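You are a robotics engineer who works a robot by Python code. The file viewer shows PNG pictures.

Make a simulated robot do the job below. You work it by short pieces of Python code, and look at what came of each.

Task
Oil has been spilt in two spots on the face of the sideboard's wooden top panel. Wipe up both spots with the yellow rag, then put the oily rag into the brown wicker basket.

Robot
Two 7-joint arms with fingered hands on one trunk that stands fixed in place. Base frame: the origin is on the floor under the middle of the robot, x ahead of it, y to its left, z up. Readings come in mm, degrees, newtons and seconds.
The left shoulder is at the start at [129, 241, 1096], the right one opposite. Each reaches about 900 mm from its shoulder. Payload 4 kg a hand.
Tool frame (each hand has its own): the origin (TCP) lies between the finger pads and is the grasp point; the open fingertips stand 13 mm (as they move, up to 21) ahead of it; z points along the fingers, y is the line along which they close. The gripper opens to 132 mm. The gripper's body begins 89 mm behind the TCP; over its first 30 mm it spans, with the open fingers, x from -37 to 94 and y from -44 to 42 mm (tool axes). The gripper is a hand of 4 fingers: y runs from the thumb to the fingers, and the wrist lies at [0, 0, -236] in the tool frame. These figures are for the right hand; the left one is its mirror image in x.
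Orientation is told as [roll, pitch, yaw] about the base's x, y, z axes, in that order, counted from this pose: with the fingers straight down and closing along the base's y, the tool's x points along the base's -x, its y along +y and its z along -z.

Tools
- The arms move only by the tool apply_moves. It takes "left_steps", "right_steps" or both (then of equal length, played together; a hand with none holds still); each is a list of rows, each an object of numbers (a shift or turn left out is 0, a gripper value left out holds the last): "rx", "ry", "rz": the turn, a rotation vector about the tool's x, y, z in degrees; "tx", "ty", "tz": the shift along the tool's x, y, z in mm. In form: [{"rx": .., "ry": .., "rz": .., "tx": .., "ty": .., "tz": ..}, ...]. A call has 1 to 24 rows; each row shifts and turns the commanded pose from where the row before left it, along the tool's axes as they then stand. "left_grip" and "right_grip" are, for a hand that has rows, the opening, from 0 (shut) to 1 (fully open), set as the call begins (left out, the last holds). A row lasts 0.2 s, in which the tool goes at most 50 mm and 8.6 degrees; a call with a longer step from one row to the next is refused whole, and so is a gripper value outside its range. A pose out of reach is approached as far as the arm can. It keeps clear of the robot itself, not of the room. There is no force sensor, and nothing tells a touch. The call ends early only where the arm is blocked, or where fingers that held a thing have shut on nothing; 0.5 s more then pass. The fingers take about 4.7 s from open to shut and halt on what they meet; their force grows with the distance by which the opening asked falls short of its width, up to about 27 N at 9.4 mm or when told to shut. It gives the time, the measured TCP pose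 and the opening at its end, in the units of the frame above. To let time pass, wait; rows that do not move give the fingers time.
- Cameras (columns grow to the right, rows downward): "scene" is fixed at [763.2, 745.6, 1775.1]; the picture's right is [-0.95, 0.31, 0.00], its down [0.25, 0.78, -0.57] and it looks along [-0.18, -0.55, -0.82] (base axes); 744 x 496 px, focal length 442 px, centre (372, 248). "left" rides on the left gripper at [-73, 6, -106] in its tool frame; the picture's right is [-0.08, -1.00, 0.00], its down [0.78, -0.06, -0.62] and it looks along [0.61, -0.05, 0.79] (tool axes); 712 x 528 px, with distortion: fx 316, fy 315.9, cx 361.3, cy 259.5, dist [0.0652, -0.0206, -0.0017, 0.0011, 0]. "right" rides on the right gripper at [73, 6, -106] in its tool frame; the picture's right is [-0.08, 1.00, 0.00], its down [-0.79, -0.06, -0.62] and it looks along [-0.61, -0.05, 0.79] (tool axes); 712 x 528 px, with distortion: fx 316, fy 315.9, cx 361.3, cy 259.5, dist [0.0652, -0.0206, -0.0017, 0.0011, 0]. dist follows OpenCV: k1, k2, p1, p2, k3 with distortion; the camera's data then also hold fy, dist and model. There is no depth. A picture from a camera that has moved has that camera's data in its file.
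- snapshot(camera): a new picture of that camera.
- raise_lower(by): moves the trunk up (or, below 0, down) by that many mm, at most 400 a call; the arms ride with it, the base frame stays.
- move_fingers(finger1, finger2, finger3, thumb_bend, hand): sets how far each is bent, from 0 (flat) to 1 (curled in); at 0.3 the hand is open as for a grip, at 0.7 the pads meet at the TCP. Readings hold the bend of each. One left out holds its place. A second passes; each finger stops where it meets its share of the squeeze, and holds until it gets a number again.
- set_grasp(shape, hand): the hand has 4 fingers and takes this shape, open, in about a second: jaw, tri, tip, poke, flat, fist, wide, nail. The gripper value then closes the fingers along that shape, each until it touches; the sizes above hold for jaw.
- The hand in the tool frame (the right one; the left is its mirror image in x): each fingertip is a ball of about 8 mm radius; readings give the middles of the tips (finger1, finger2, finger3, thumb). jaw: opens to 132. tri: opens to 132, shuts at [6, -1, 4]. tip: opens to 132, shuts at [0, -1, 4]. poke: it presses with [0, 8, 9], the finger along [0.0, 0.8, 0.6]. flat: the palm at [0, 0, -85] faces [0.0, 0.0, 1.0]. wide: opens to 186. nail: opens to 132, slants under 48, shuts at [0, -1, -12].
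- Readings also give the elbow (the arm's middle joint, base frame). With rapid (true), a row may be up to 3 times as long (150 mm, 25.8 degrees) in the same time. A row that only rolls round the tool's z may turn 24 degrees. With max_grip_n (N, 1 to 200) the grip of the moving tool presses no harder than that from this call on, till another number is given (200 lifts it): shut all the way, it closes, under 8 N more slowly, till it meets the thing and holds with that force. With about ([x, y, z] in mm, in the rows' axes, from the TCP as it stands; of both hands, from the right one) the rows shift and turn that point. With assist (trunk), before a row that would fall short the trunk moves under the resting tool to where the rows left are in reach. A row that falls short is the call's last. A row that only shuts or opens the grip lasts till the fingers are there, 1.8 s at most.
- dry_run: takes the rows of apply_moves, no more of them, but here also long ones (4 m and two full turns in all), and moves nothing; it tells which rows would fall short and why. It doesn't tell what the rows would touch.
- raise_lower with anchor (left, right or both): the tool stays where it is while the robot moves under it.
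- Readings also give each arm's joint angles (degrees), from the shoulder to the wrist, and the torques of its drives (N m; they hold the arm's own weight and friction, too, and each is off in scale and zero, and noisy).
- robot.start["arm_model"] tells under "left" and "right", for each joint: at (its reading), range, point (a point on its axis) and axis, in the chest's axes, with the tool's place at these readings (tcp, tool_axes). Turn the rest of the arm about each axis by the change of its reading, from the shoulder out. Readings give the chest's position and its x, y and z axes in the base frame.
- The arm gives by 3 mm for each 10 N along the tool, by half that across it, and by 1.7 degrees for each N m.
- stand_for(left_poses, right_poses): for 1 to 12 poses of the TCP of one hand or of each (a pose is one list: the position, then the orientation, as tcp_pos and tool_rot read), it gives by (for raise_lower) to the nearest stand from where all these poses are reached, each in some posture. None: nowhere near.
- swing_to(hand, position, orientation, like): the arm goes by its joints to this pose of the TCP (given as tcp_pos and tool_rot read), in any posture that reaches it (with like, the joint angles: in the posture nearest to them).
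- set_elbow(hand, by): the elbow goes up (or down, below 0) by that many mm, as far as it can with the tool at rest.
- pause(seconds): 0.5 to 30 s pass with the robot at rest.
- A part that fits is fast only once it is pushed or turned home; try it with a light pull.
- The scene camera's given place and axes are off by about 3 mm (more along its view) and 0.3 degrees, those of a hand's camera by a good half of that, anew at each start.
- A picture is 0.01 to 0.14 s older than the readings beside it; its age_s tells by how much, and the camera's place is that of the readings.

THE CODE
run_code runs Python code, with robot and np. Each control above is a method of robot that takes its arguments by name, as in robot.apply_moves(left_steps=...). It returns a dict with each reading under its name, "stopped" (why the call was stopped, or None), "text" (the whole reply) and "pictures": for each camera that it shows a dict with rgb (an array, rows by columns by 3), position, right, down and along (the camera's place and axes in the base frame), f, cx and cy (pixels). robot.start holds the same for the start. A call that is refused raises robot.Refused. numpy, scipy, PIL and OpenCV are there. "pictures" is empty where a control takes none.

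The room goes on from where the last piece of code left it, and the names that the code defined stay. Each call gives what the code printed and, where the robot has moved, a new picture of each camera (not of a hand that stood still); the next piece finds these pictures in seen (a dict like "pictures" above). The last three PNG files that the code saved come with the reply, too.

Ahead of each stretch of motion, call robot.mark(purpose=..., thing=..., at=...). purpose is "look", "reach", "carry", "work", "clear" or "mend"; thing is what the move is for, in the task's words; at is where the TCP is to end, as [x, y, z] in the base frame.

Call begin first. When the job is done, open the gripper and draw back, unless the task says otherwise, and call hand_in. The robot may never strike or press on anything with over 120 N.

Request:
begin()

```text
The code runs in /workdir/runs/start0.
time_s: 0.0
left_tcp_pos: [439.3, 461.8, 1138.3]
left_tool_rot: [0.1, 0.0, -0.1]
left_opening: 132.1
left_shape: jaw
left_bend: [0.3, 0.3, 0.3, 0.3]
left_fingertips: [[-23.0, 74.5, 5.1], [-0.4, 74.0, 5.2], [23.4, 73.8, 5.7], [-0.3, -75.1, 3.4]]
left_joint angles: [169.6, -15.6, -66.2, 100.1, 32.3, -82.9, 22.8]
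left_joint torques: [11.75, -1.98, -4.52, -6.11, 0.03, 0.12, -0.02]
left_elbow: [302.3, 176.8, 1386.8]
right_tcp_pos: [458.6, -44.3, 1159.4]
right_tool_rot: [0.0, 0.0, 0.0]
right_opening: 132.1
right_shape: jaw
right_bend: [0.3, 0.3, 0.3, 0.3]
right_fingertips: [[23.2, 73.8, 4.4], [0.0, 73.9, 5.4], [-22.2, 74.3, 4.3], [-0.3, -75.5, 3.6]]
right_joint angles: [169.6, 17.9, 65.0, 96.4, 147.0, 87.2, 153.1]
right_joint torques: [10.69, 1.62, 4.13, -5.43, 0.01, 0.01, -0.03]
right_elbow: [299.6, -320.0, 1386.5]
trunk travel left (down, up): [-113.0, 238.0]
chest position: [110.2, -0.5, 1101.9]
chest axes: [[0.9512, -0.0002, -0.3085], [0.0002, 1.0, 0.0], [0.3085, -0.0001, 0.9512]]
at 0 s; pictures: scene, right, left
```

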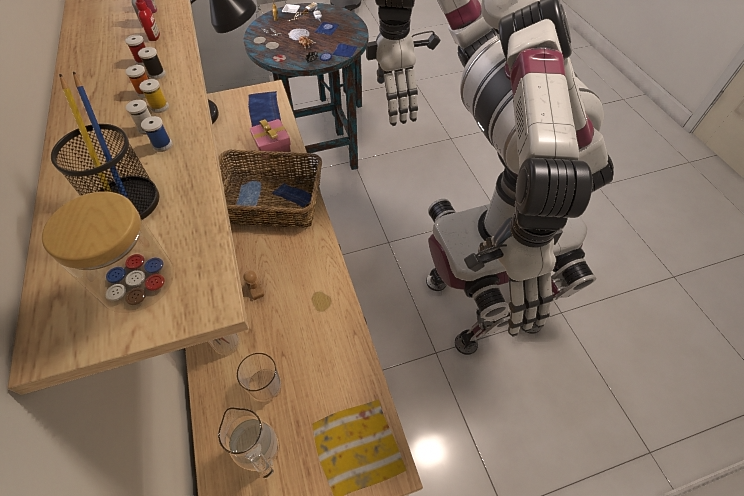

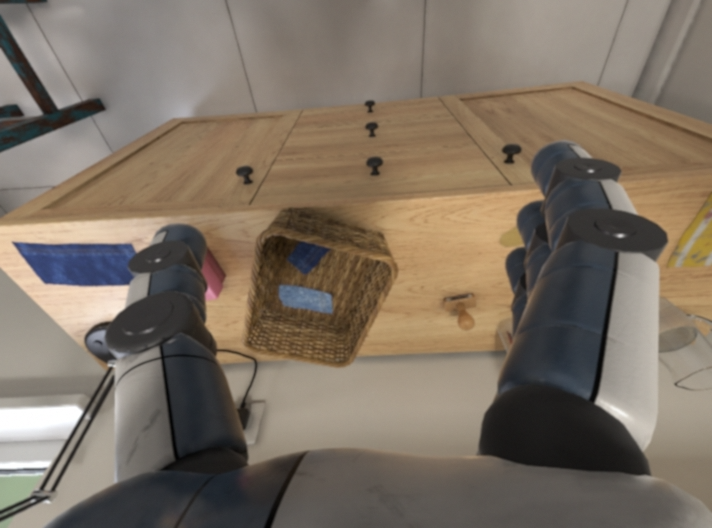

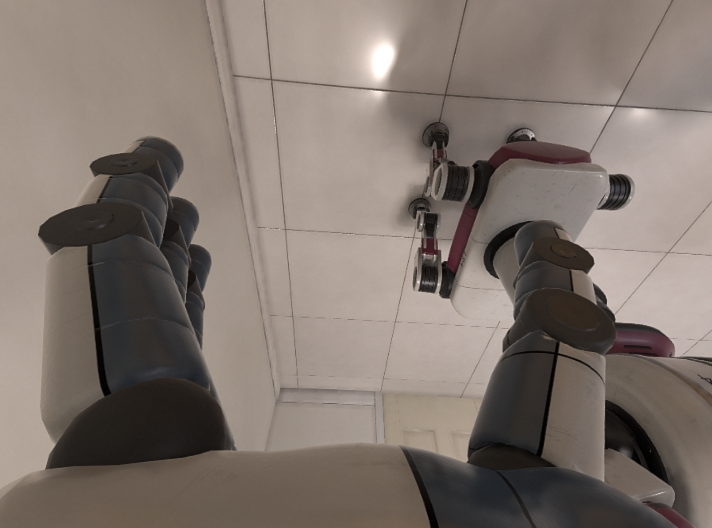

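```python
import pprint
from PIL import Image
s=robot.start
for k,v in s.items():
    if k!='pictures': print(k, v)
for k,p in s['pictures'].items():
    print(k,{a:(b if a!='rgb' else b.shape) for a,b in p.items()})
    Image.fromarray(p['rgb']).save(f'start_{k}.png')
im=Image.fromarray(s['pictures']['scene']['rgb'])
im.crop((170,220,450,496)).resize((1120,1104),Image.BICUBIC).save('a.png')
im.crop((170,60,450,336)).resize((1120,1104),Image.BICUBIC).save('b.png')
Image.fromarray(s['pictures']['right']['rgb']).crop((0,130,712,400)).resize((1780,675),Image.BICUBIC).save('c.png')
print([m for m in dir(robot) if not m.startswith('_')])
```

```text
stopped None
text time_s: 0.0
left_tcp_pos: [439.3, 461.8, 1138.3]
left_tool_rot: [0.1, 0.0, -0.1]
left_opening: 132.1
left_shape: jaw
left_bend: [0.3, 0.3, 0.3, 0.3]
left_fingertips: [[-23.0, 74.5, 5.1], [-0.4, 74.0, 5.2], [23.4, 73.8, 5.7], [-0.3, -75.1, 3.4]]
left_joint angles: [169.6, -15.6, -66.2, 100.1, 32.3, -82.9, 22.8]
left_joint torques: [11.75, -1.98, -4.52, -6.11, 0.03, 0.12, -0.02]
left_elbow: [302.3, 176.8, 1386.8]
right_tcp_pos: [458.6, -44.3, 1159.4]
right_tool_rot: [0.0, 0.0, 0.0]
right_opening: 132.1
right_shape: jaw
right_bend: [0.3, 0.3, 0.3, 0.3]
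right_fingertips: [[23.2, 73.8, 4.4], [0.0, 73.9, 5.4], [-22.2, 74.3, 4.3], [-0.3, -75.5, 3.6]]
right_joint angles: [169.6, 17.9, 65.0, 96.4, 147.0, 87.2, 153.1]
right_joint torques: [10.69, 1.62, 4.13, -5.43, 0.01, 0.01, -0.03]
right_elbow: [299.6, -320.0, 1386.5]
trunk travel left (down, up): [-113.0, 238.0]
chest position: [110.2, -0.5, 1101.9]
chest axes: [[0.9512, -0.0002, -0.3085], [0.0002, 1.0, 0.0], [0.3085, -0.0001, 0.9512]]
time_s 0.0
left_tcp_pos [439.3, 461.8, 1138.3]
left_tool_rot [0.1, 0.0, -0.1]
left_opening 132.1
left_shape jaw
left_bend [0.3, 0.3, 0.3, 0.3]
left_fingertips [[-23.0, 74.5, 5.1], [-0.4, 74.0, 5.2], [23.4, 73.8, 5.7], [-0.3, -75.1, 3.4]]
left_joint angles [169.6, -15.6, -66.2, 100.1, 32.3, -82.9, 22.8]
left_joint torques [11.75, -1.98, -4.52, -6.11, 0.03, 0.12, -0.02]
left_elbow [302.3, 176.8, 1386.8]
right_tcp_pos [458.6, -44.3, 1159.4]
right_tool_rot [0.0, 0.0, 0.0]
right_opening 132.1
right_shape jaw
right_bend [0.3, 0.3, 0.3, 0.3]
right_fingertips [[23.2, 73.8, 4.4], [0.0, 73.9, 5.4], [-22.2, 74.3, 4.3], [-0.3, -75.5, 3.6]]
right_joint angles [169.6, 17.9, 65.0, 96.4, 147.0, 87.2, 153.1]
right_joint torques [10.69, 1.62, 4.13, -5.43, 0.01, 0.01, -0.03]
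right_elbow [299.6, -320.0, 1386.5]
trunk travel left (down, up) [-113.0, 238.0]
chest position [110.2, -0.5, 1101.9]
chest axes [[0.9512, -0.0002, -0.3085], [0.0002, 1.0, 0.0], [0.3085, -0.0001, 0.9512]]
arm_model {'left': {'at': [169.6, -15.62, -66.24, 100.05, 32.3, -82.93, 22.78], 'range': [[-66.0, 170.0], [-23.0, 147.0], [-147.0, 147.0], [2.0, 144.0], [-164.0, 164.0], [-115.0, 115.0], [-172.0, 172.0]], 'point': [[20.0, 170.2, 0.0], [20.0, 241.2, 0.0], [37.9, 213.5, 97.5], [93.1, 175.6, 330.3], [141.6, 265.0, 359.7], [228.5, 462.1, 360.0], [245.5, 462.1, 307.7]], 'axis': [[0.0, -1.0, 0.0], [-0.9836, 0.0, 0.1806], [-0.1739, 0.2692, -0.9472], [-0.8806, 0.3881, 0.272], [-0.4037, -0.9149, -0.0016], [0.8769, -0.3875, 0.2844], [-0.3085, 0.0, 0.9512]], 'slides': [False, False, False, False, False, False, False], 'tcp': [301.5, 462.1, 135.2], 'tool_axes': [[-0.9512, 0.0002, -0.3085], [0.0002, 1.0, 0.0001], [0.3085, 0.0, -0.9512]]}, 'right': {'at': [169.6, 17.88, 64.96, 96.38, 146.98, 87.17, 153.14], 'range': [[-66.0, 170.0], [-23.0, 147.0], [-147.0, 147.0], [2.0, 144.0], [-164.0, 164.0], [-115.0, 115.0], [-172.0, 172.0]], 'point': [[20.0, -170.2, 0.0], [20.0, -241.2, 0.0], [37.7, -272.8, 96.4], [93.2, -320.4, 327.2], [145.0, -236.4, 365.5], [240.8, -44.5, 385.4], [257.7, -44.5, 333.0]], 'axis': [[0.0, -1.0, 0.0], [0.9836, 0.0, -0.1806], [0.1719, -0.3071, 0.936], [-0.8677, 0.4028, 0.2914], [0.4445, 0.891, 0.092], [-0.8488, 0.4518, -0.2745], [0.3077, 0.0001, -0.9515]], 'slides': [False, False, False, False, False, False, False], 'tcp': [313.5, -44.4, 160.5], 'tool_axes': [[-0.9515, 0.0, -0.3077], [0.0, 1.0, 0.0001], [0.3077, 0.0001, -0.9515]]}}
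scene {'position': array([ 763.2,  745.6, 1775.1]), 'right': array([-0.9507,  0.3102,  0.    ]), 'down': array([ 0.2538,  0.7778, -0.5749]), 'along': array([-0.1783, -0.5466, -0.8182]), 'f': 442.1, 'cx': 372.0, 'cy': 248.0, 'age_s': 0.1, 'rgb': (496, 744, 3)}
right {'position': array([ 383.9,  -37.7, 1264.5]), 'right': array([ 0.0786,  0.9969, -0.0015]), 'down': array([ 0.7855, -0.061 ,  0.6157]), 'along': array([ 0.6138, -0.0495, -0.7879]), 'f': 316.0, 'cx': 361.3, 'cy': 259.5, 'fy': 315.9, 'dist': array([ 0.0652, -0.0206, -0.0017,  0.0011,  0.    ]), 'model': 'radial', 'age_s': 0.047, 'rgb': (528, 712, 3)}
left {'position': array([ 511.1,  469.4, 1244.5]), 'right': array([ 7.72e-02, -9.97e-01, -9.00e-04]), 'down': array([-0.7853, -0.0614,  0.6161]), 'along': array([-0.6142, -0.0469, -0.7877]), 'f': 316.0, 'cx': 361.3, 'cy': 259.5, 'fy': 315.9, 'dist': array([ 0.0652, -0.0206, -0.0017,  0.0011,  0.    ]), 'model': 'radial', 'age_s': 0.042, 'rgb': (528, 712, 3)}
['Refused', 'start']
at 0 s; pictures: a.png, b.png, c.png
```

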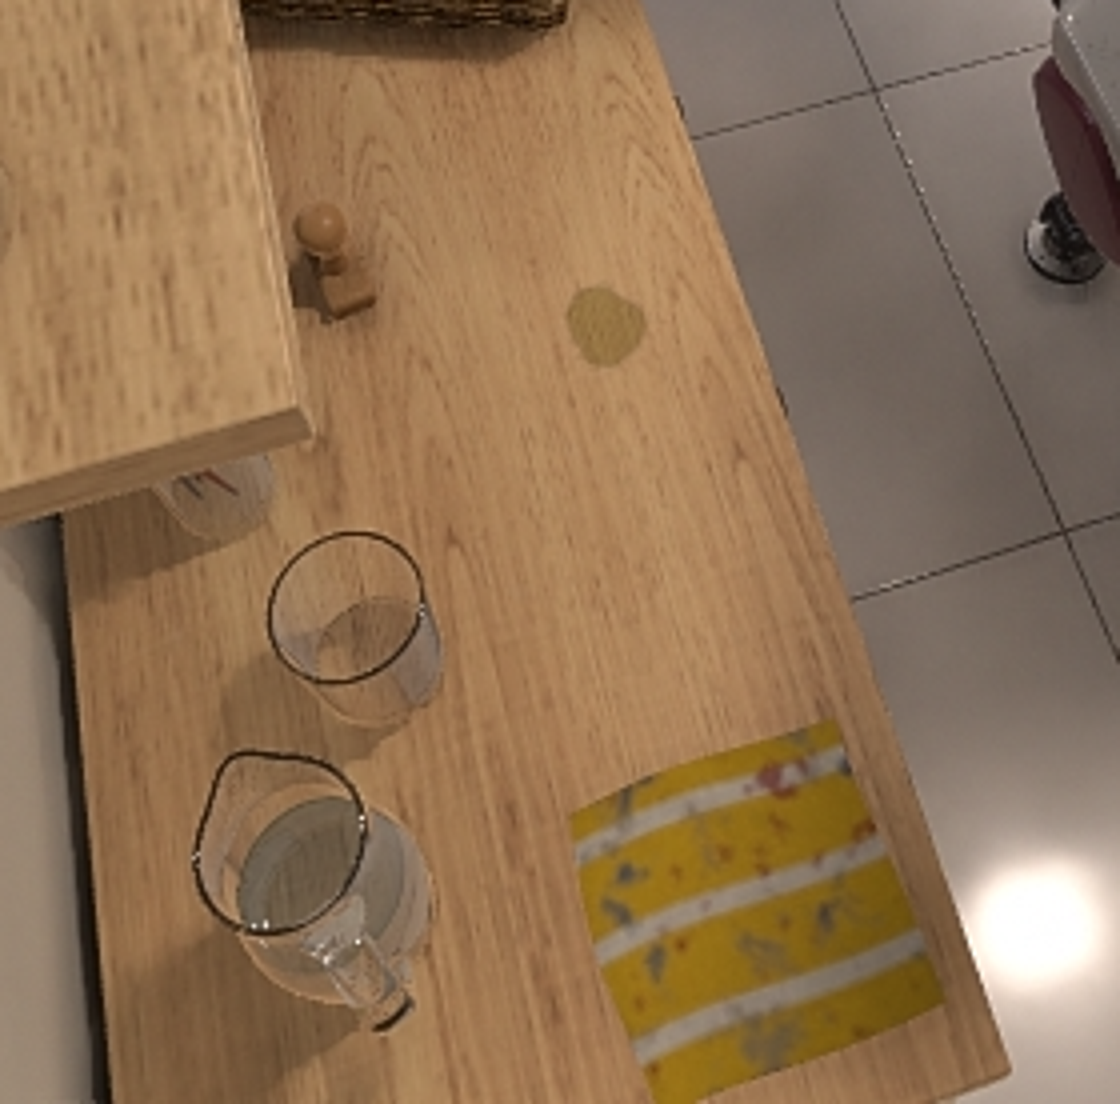

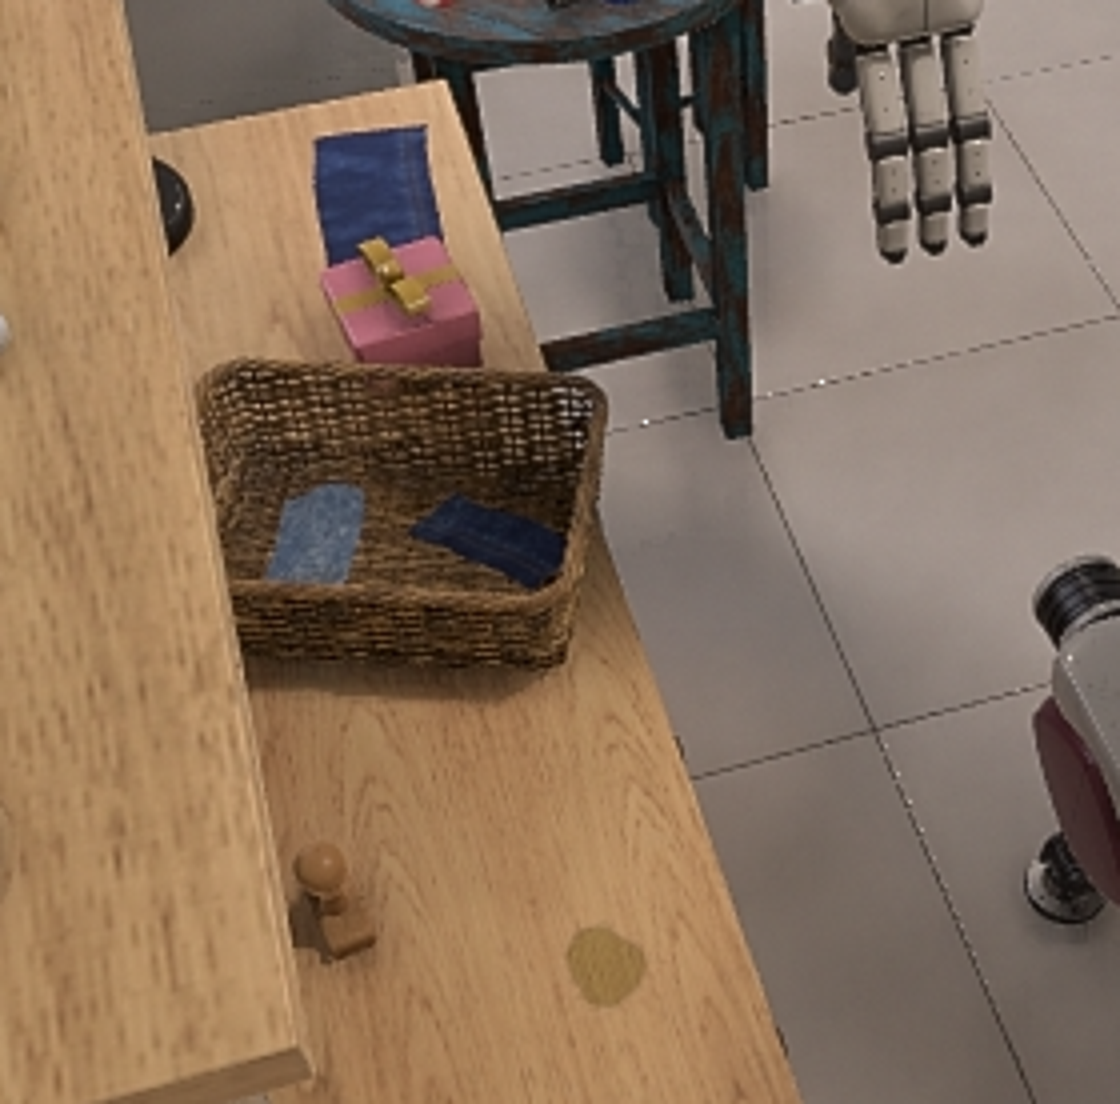

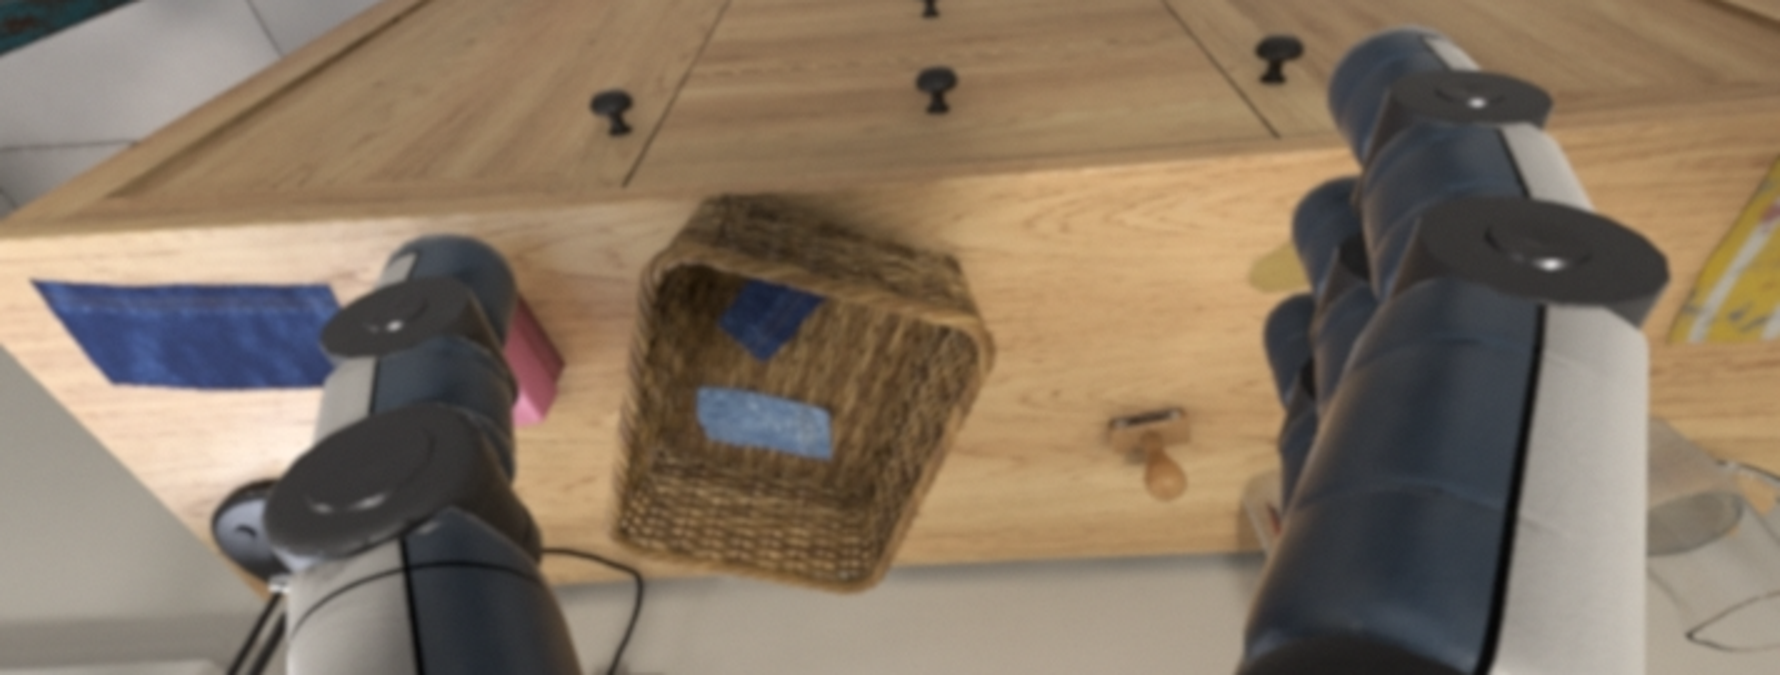

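```python
import cv2
from scipy.spatial.transform import Rotation as Rot
def ray(p,u,v):
    if 'dist' in p:
        K=np.array([[p['f'],0,p['cx']],[0,p['fy'],p['cy']],[0,0,1]])
        x,y=cv2.undistortPoints(np.array([[[u,v]]],float),K,np.array(p['dist']))[0,0]
    else:
        x=(u-p['cx'])/p['f'];y=(v-p['cy'])/p['f']
    d=x*np.array(p['right'])+y*np.array(p['down'])+np.array(p['along'])
    return np.array(p['position'],float),d/np.linalg.norm(d)
def onz(p,u,v,z):
    o,d=ray(p,u,v);return o+d*(z-o[2])/d[2]
def tri(*obs):
    A=np.zeros((3,3));b=np.zeros(3);rs=[]
    for p,u,v in obs:
        o,d=ray(p,u,v);M=np.eye(3)-np.outer(d,d);A+=M;b+=M@o;rs.append((o,M))
    X=np.linalg.solve(A,b)
    return X.round(1),[round(np.linalg.norm(M@(X-o)),1) for o,M in rs]
def proj(p,X):
    X=np.asarray(X,float);D=X-np.array(p['position'])
    z=D@np.array(p['along']);x=D@np.array(p['right'])/z;y=D@np.array(p['down'])/z
    if 'dist' in p:
        k1,k2,p1,p2,k3=p['dist'];r2=x*x+y*y;r2c=np.minimum(r2,3.0)
        k=1+k1*r2c+k2*r2c**2
        x,y=x*k+2*p1*x*y+p2*(r2+2*x*x),y*k+p1*(r2+2*y*y)+2*p2*x*y
    u=p['f']*x+p['cx'];v=p.get('fy',p['f'])*y+p['cy']
    u=np.where(z>0,u,-1e4)
    return np.stack([u,v],-1)
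S=s['pictures']['scene'];R0=s['pictures']['right']
print('corner',tri((S,170+445/4,60+81/4),(R0,-10,225)))
print('denim',tri((S,170+427/4,60+127/4),(R0,33/2.5,130+280/2.5)))
print('denim',tri((S,170+316/4,60+138/4),(R0,111/2.5,130+382/2.5)))
print('knob',tri((S,170+321/4,220+228/4),(R0,1166/2.5,130+480/2.5)))
print('rag',tri((S,170+570/4,220+818/4),(R0,1668/2.5,130+342/2.5)))
print('patch',tri((S,170+412/4,60+532/4),(R0,765/2.5,130+362/2.5)))
```

```text
corner (array([ 634.3, -695.3,  802.5]), [np.float64(14.8), np.float64(14.8)])
denim (array([ 663. , -662.7,  799.6]), [np.float64(0.4), np.float64(0.4)])
denim (array([ 760.1, -680.6,  796.5]), [np.float64(1.3), np.float64(1.3)])
knob (array([869.5, 124.3, 857.7]), [np.float64(1.5), np.float64(1.5)])
rag (array([809.5, 487.4, 798.4]), [np.float64(1.4), np.float64(1.4)])
patch (array([ 766.7, -174. ,  810.8]), [np.float64(0.8), np.float64(0.8)])
at 0 s; pictures: none, as the robot has not moved
```

```python
def ortho(p,z=799,xr=(550,1100),yr=(-750,750),sc=1.2,grid=100,name=None):
    # picture: right=-y, up=+x
    xs=np.arange(xr[1],xr[0],-1/sc);ys=np.arange(yr[1],yr[0],-1/sc)
    Y,X=np.meshgrid(ys,xs)
    uv=proj(p,np.stack([X,Y,np.full_like(X,z)],-1)).astype(np.float32)
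    im=cv2.remap(p['rgb'],uv[...,0],uv[...,1],cv2.INTER_CUBIC).copy()
    if grid:
        for x in range(int(np.ceil(xr[0]/grid))*grid,xr[1],grid):
            r=int((xr[1]-x)*sc);cv2.putText(im,str(x),(2,r),0,0.45,(0,255,255),1)
            for y in range(int(np.ceil(yr[0]/grid))*grid,yr[1],grid):
                c=int((yr[1]-y)*sc);cv2.drawMarker(im,(c,r),(0,255,255),cv2.MARKER_CROSS,7,1)
        for y in range(int(np.ceil(yr[0]/grid))*grid,yr[1],grid):
            c=int((yr[1]-y)*sc);cv2.putText(im,str(y),(c,12),0,0.45,(0,255,255),1)
    if name: Image.fromarray(im).save(name)
    return im
ortho(S,name='a.png');ortho(R0,name='b.png')
ortho(S,xr=(600,1080),yr=(0,720),sc=2,grid=50,name='c.png');
```

```text
at 0 s; pictures: a.png, b.png, c.png
```

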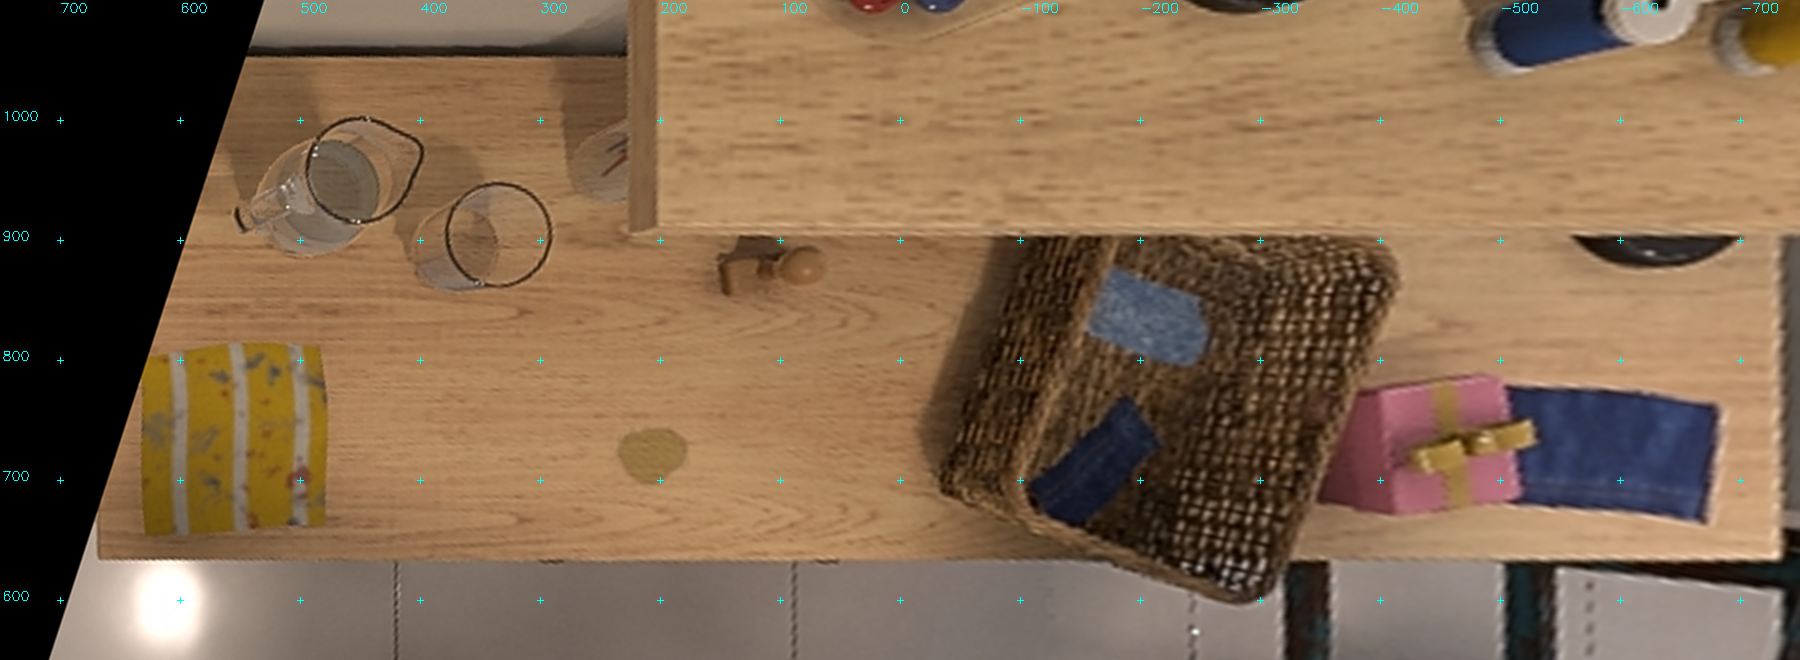

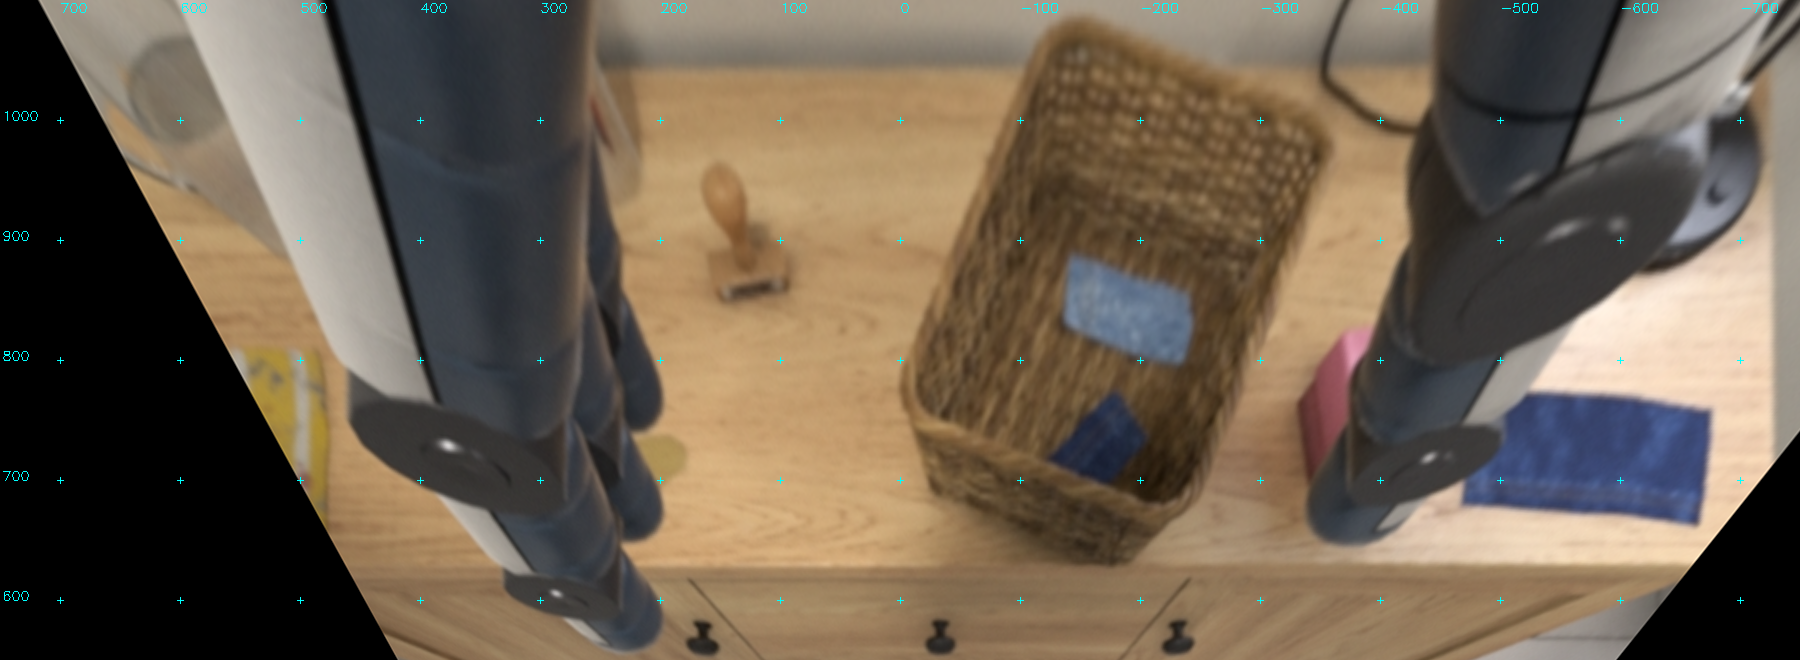

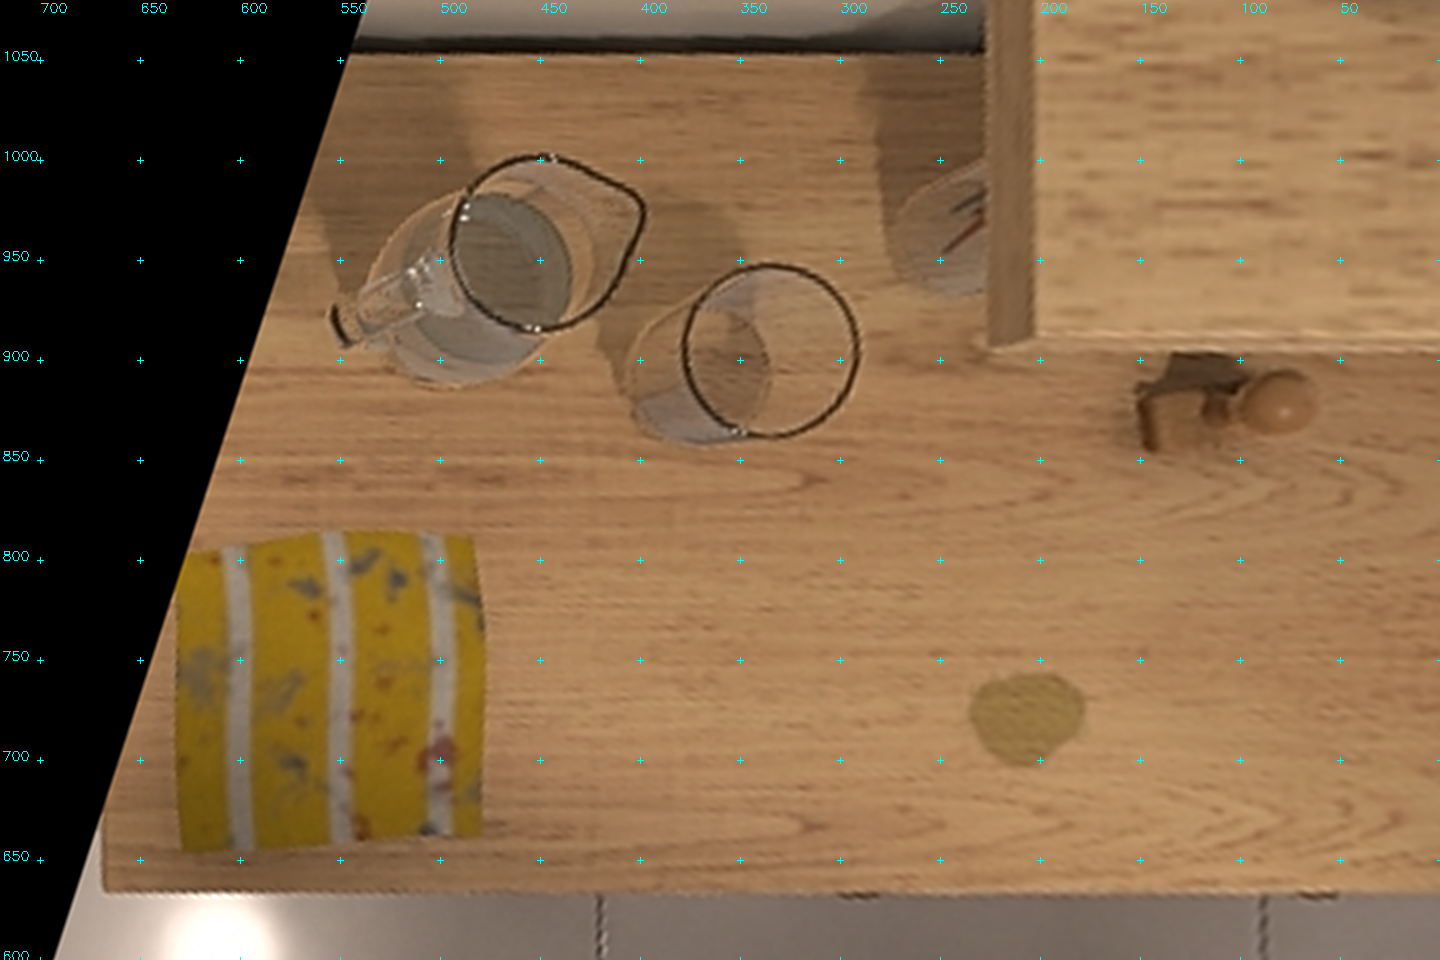

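```python
def hue(im):
    f=cv2.GaussianBlur(im.astype(np.float32),(0,0),1.5)+1
    h=f[...,1]/f[...,0]-0.45*f[...,2]/f[...,0]
    return h
import matplotlib
for p,n in((S,'a.png'),(R0,'b.png')):
    im=ortho(p,grid=0)
    h=hue(im);m=np.median(h[330:400,600:800]);print(m,h[455,660])
    g=np.clip((h-m)*1200+100,0,255).astype(np.uint8)
    Image.fromarray(g).save(n)
ortho(S,xr=(650,800),yr=(100,320),sc=6,grid=50,name='c.png');
```

```text
Traceback (most recent call last):
  File "code4", line 6, in <module>
    import matplotlib
ModuleNotFoundError: No module named 'matplotlib'
at 0 s; pictures: none, as the robot has not moved
```

```python
for p,n in((S,'a.png'),(R0,'b.png')):
    im=ortho(p,grid=0)
    h=hue(im);m=np.median(h[330:400,700:850]);print(m,h[455,660])
    g=np.clip((h-m)*1200+100,0,255).astype(np.uint8)
    Image.fromarray(g).save(n)
ortho(S,xr=(650,800),yr=(100,320),sc=6,grid=50,name='c.png');
```

```text
0.5276196 0.573133
0.55406207 0.6167637
at 0 s; pictures: a.png, b.png, c.png
```

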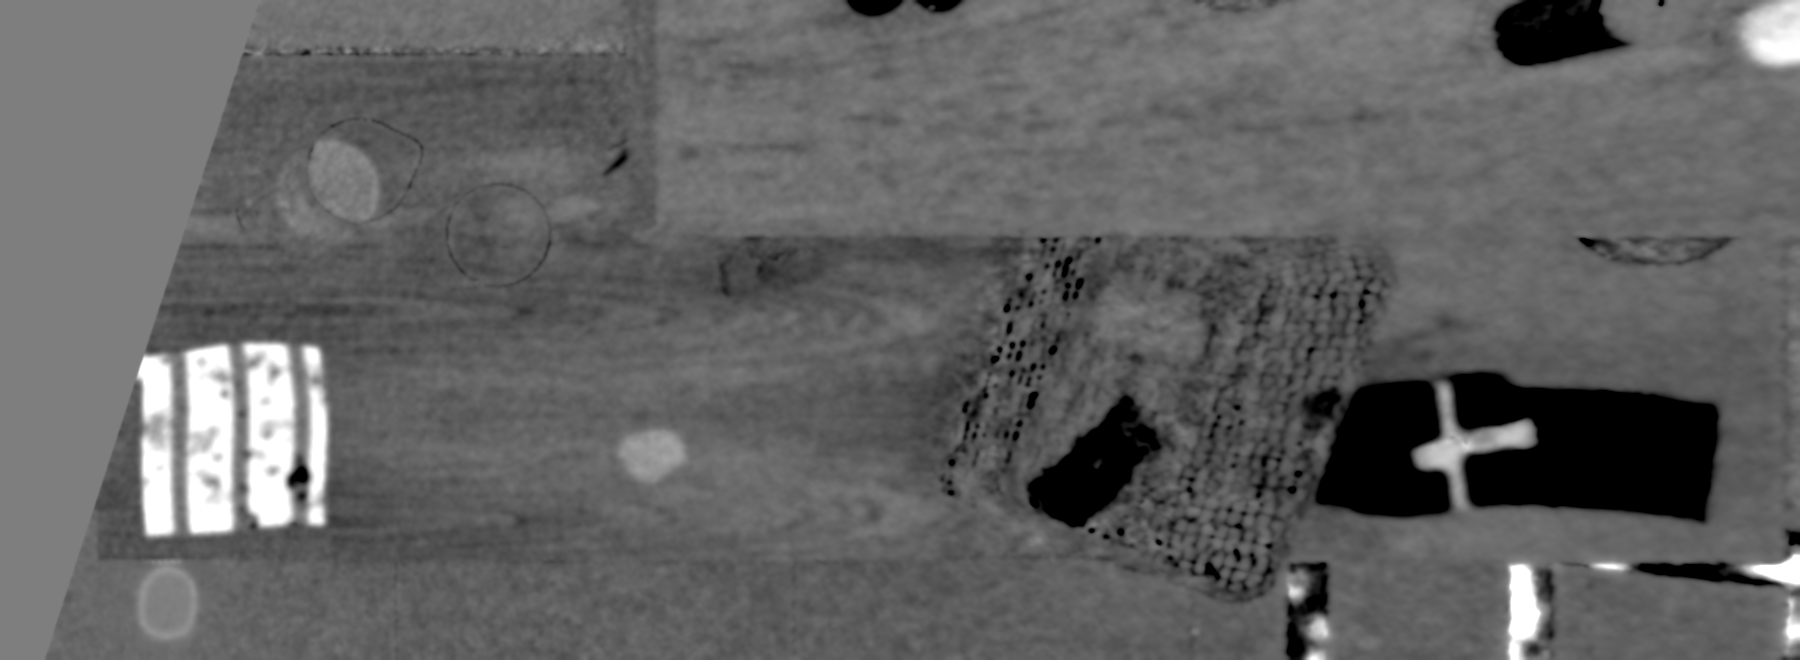

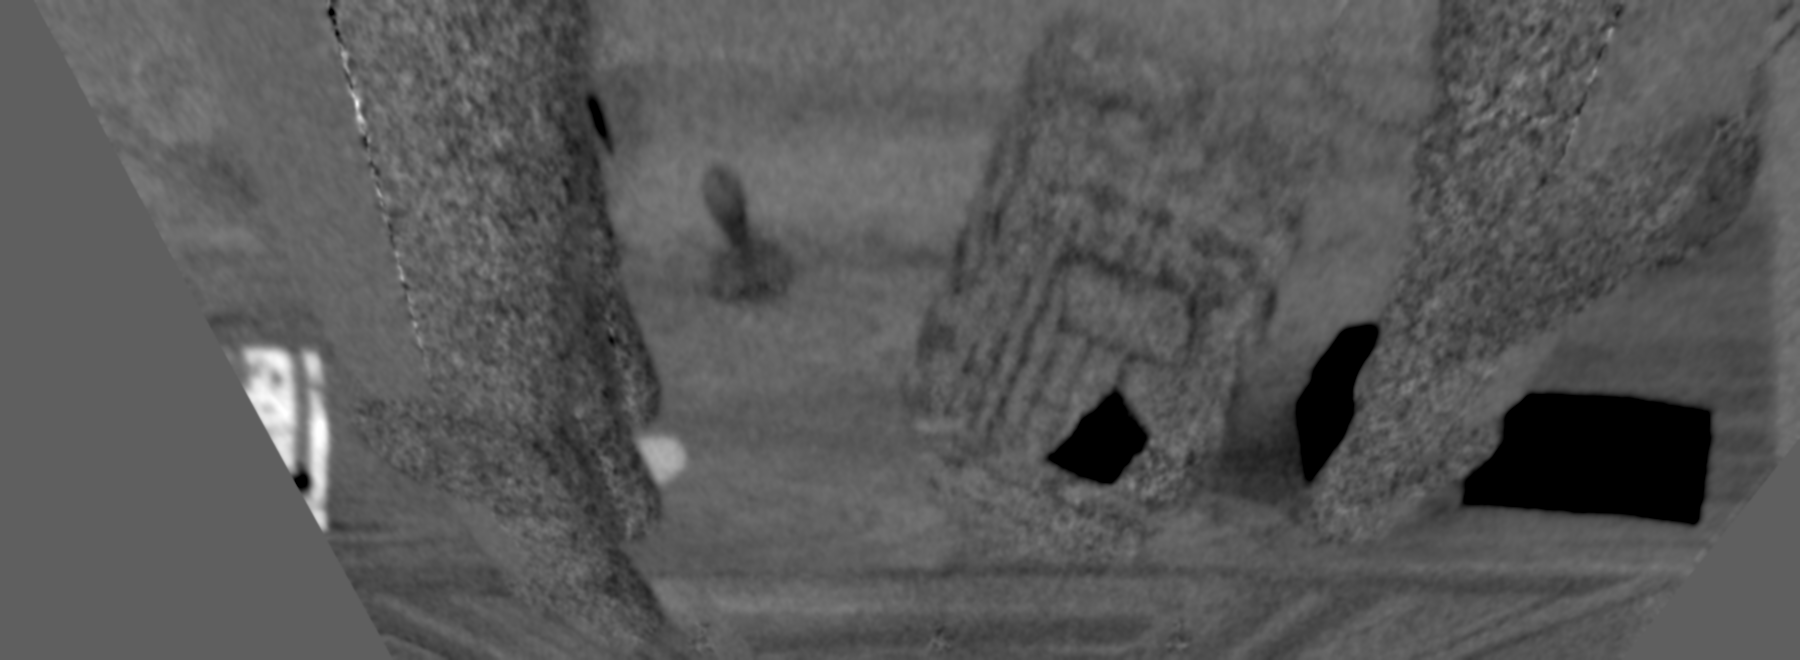

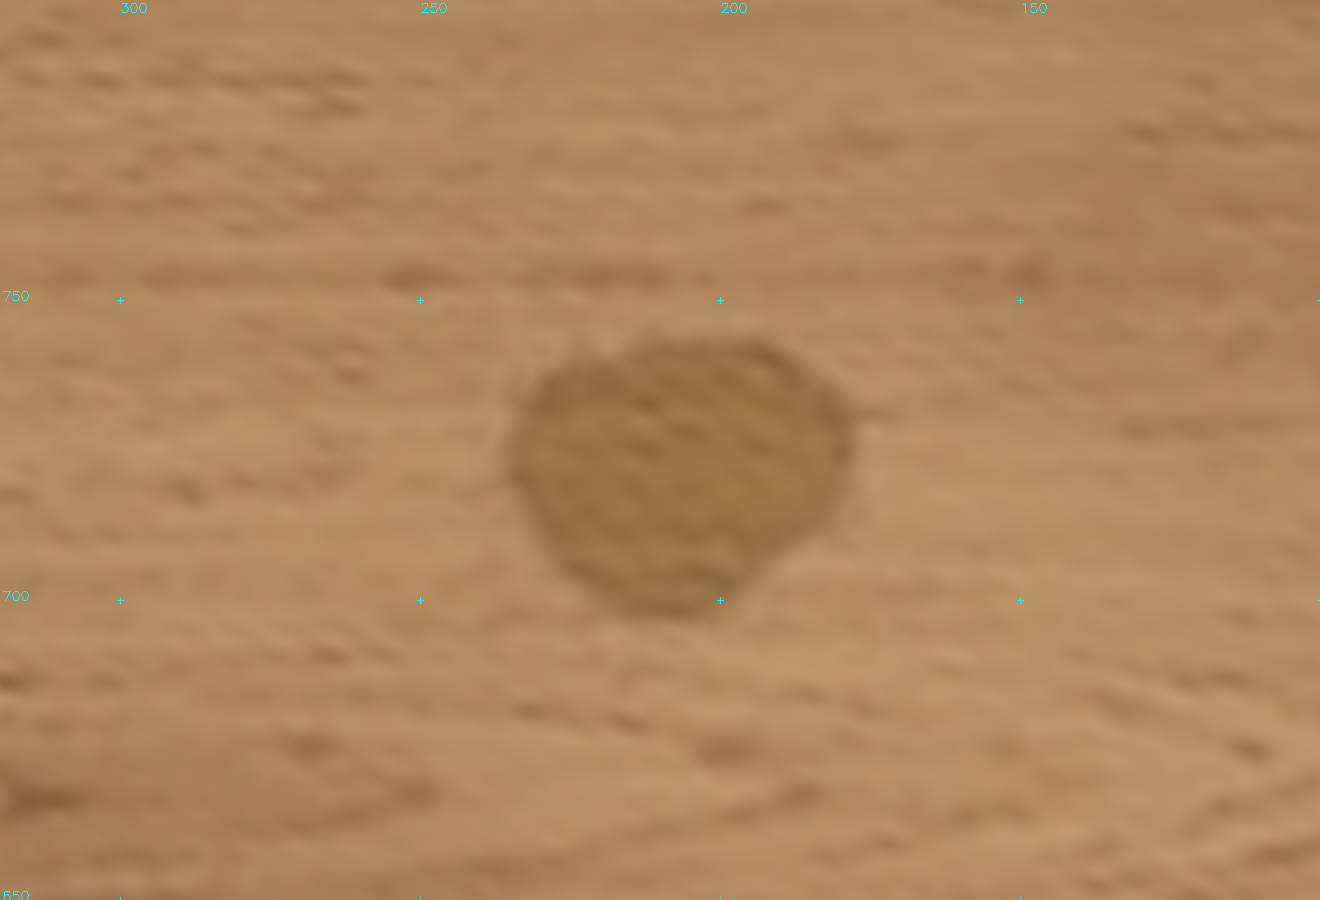

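```python
Image.fromarray(S['rgb']).resize((1860,1240),Image.LANCZOS).save('a.png')
Image.fromarray(R0['rgb']).rotate(180).resize((1780,1320),Image.LANCZOS).save('b.png')
o,d=ray(S,8,388);X=o+d*(1062-o[0])/d[0];print('shelf back corner',X,'front',onz(S,245,321,X[2]))
for yaw in (0,45,90,-45,-90,180):
    print(yaw,robot.stand_for(left_poses=[[735,555,812,0,0,yaw],[722,207,812,0,0,yaw]])['text'][:300])
```

```text
shelf back corner [1062.          503.14095291 1338.67230196] front [ 828.54067527  503.14723806 1338.67230196]
0 by: -100.0
45 by: -100.0
90 by: -100.0
-45 by: -100.0
-90 by: -100.0
180 by: -100.0
at 0 s; pictures: scene, a.png, b.png
```

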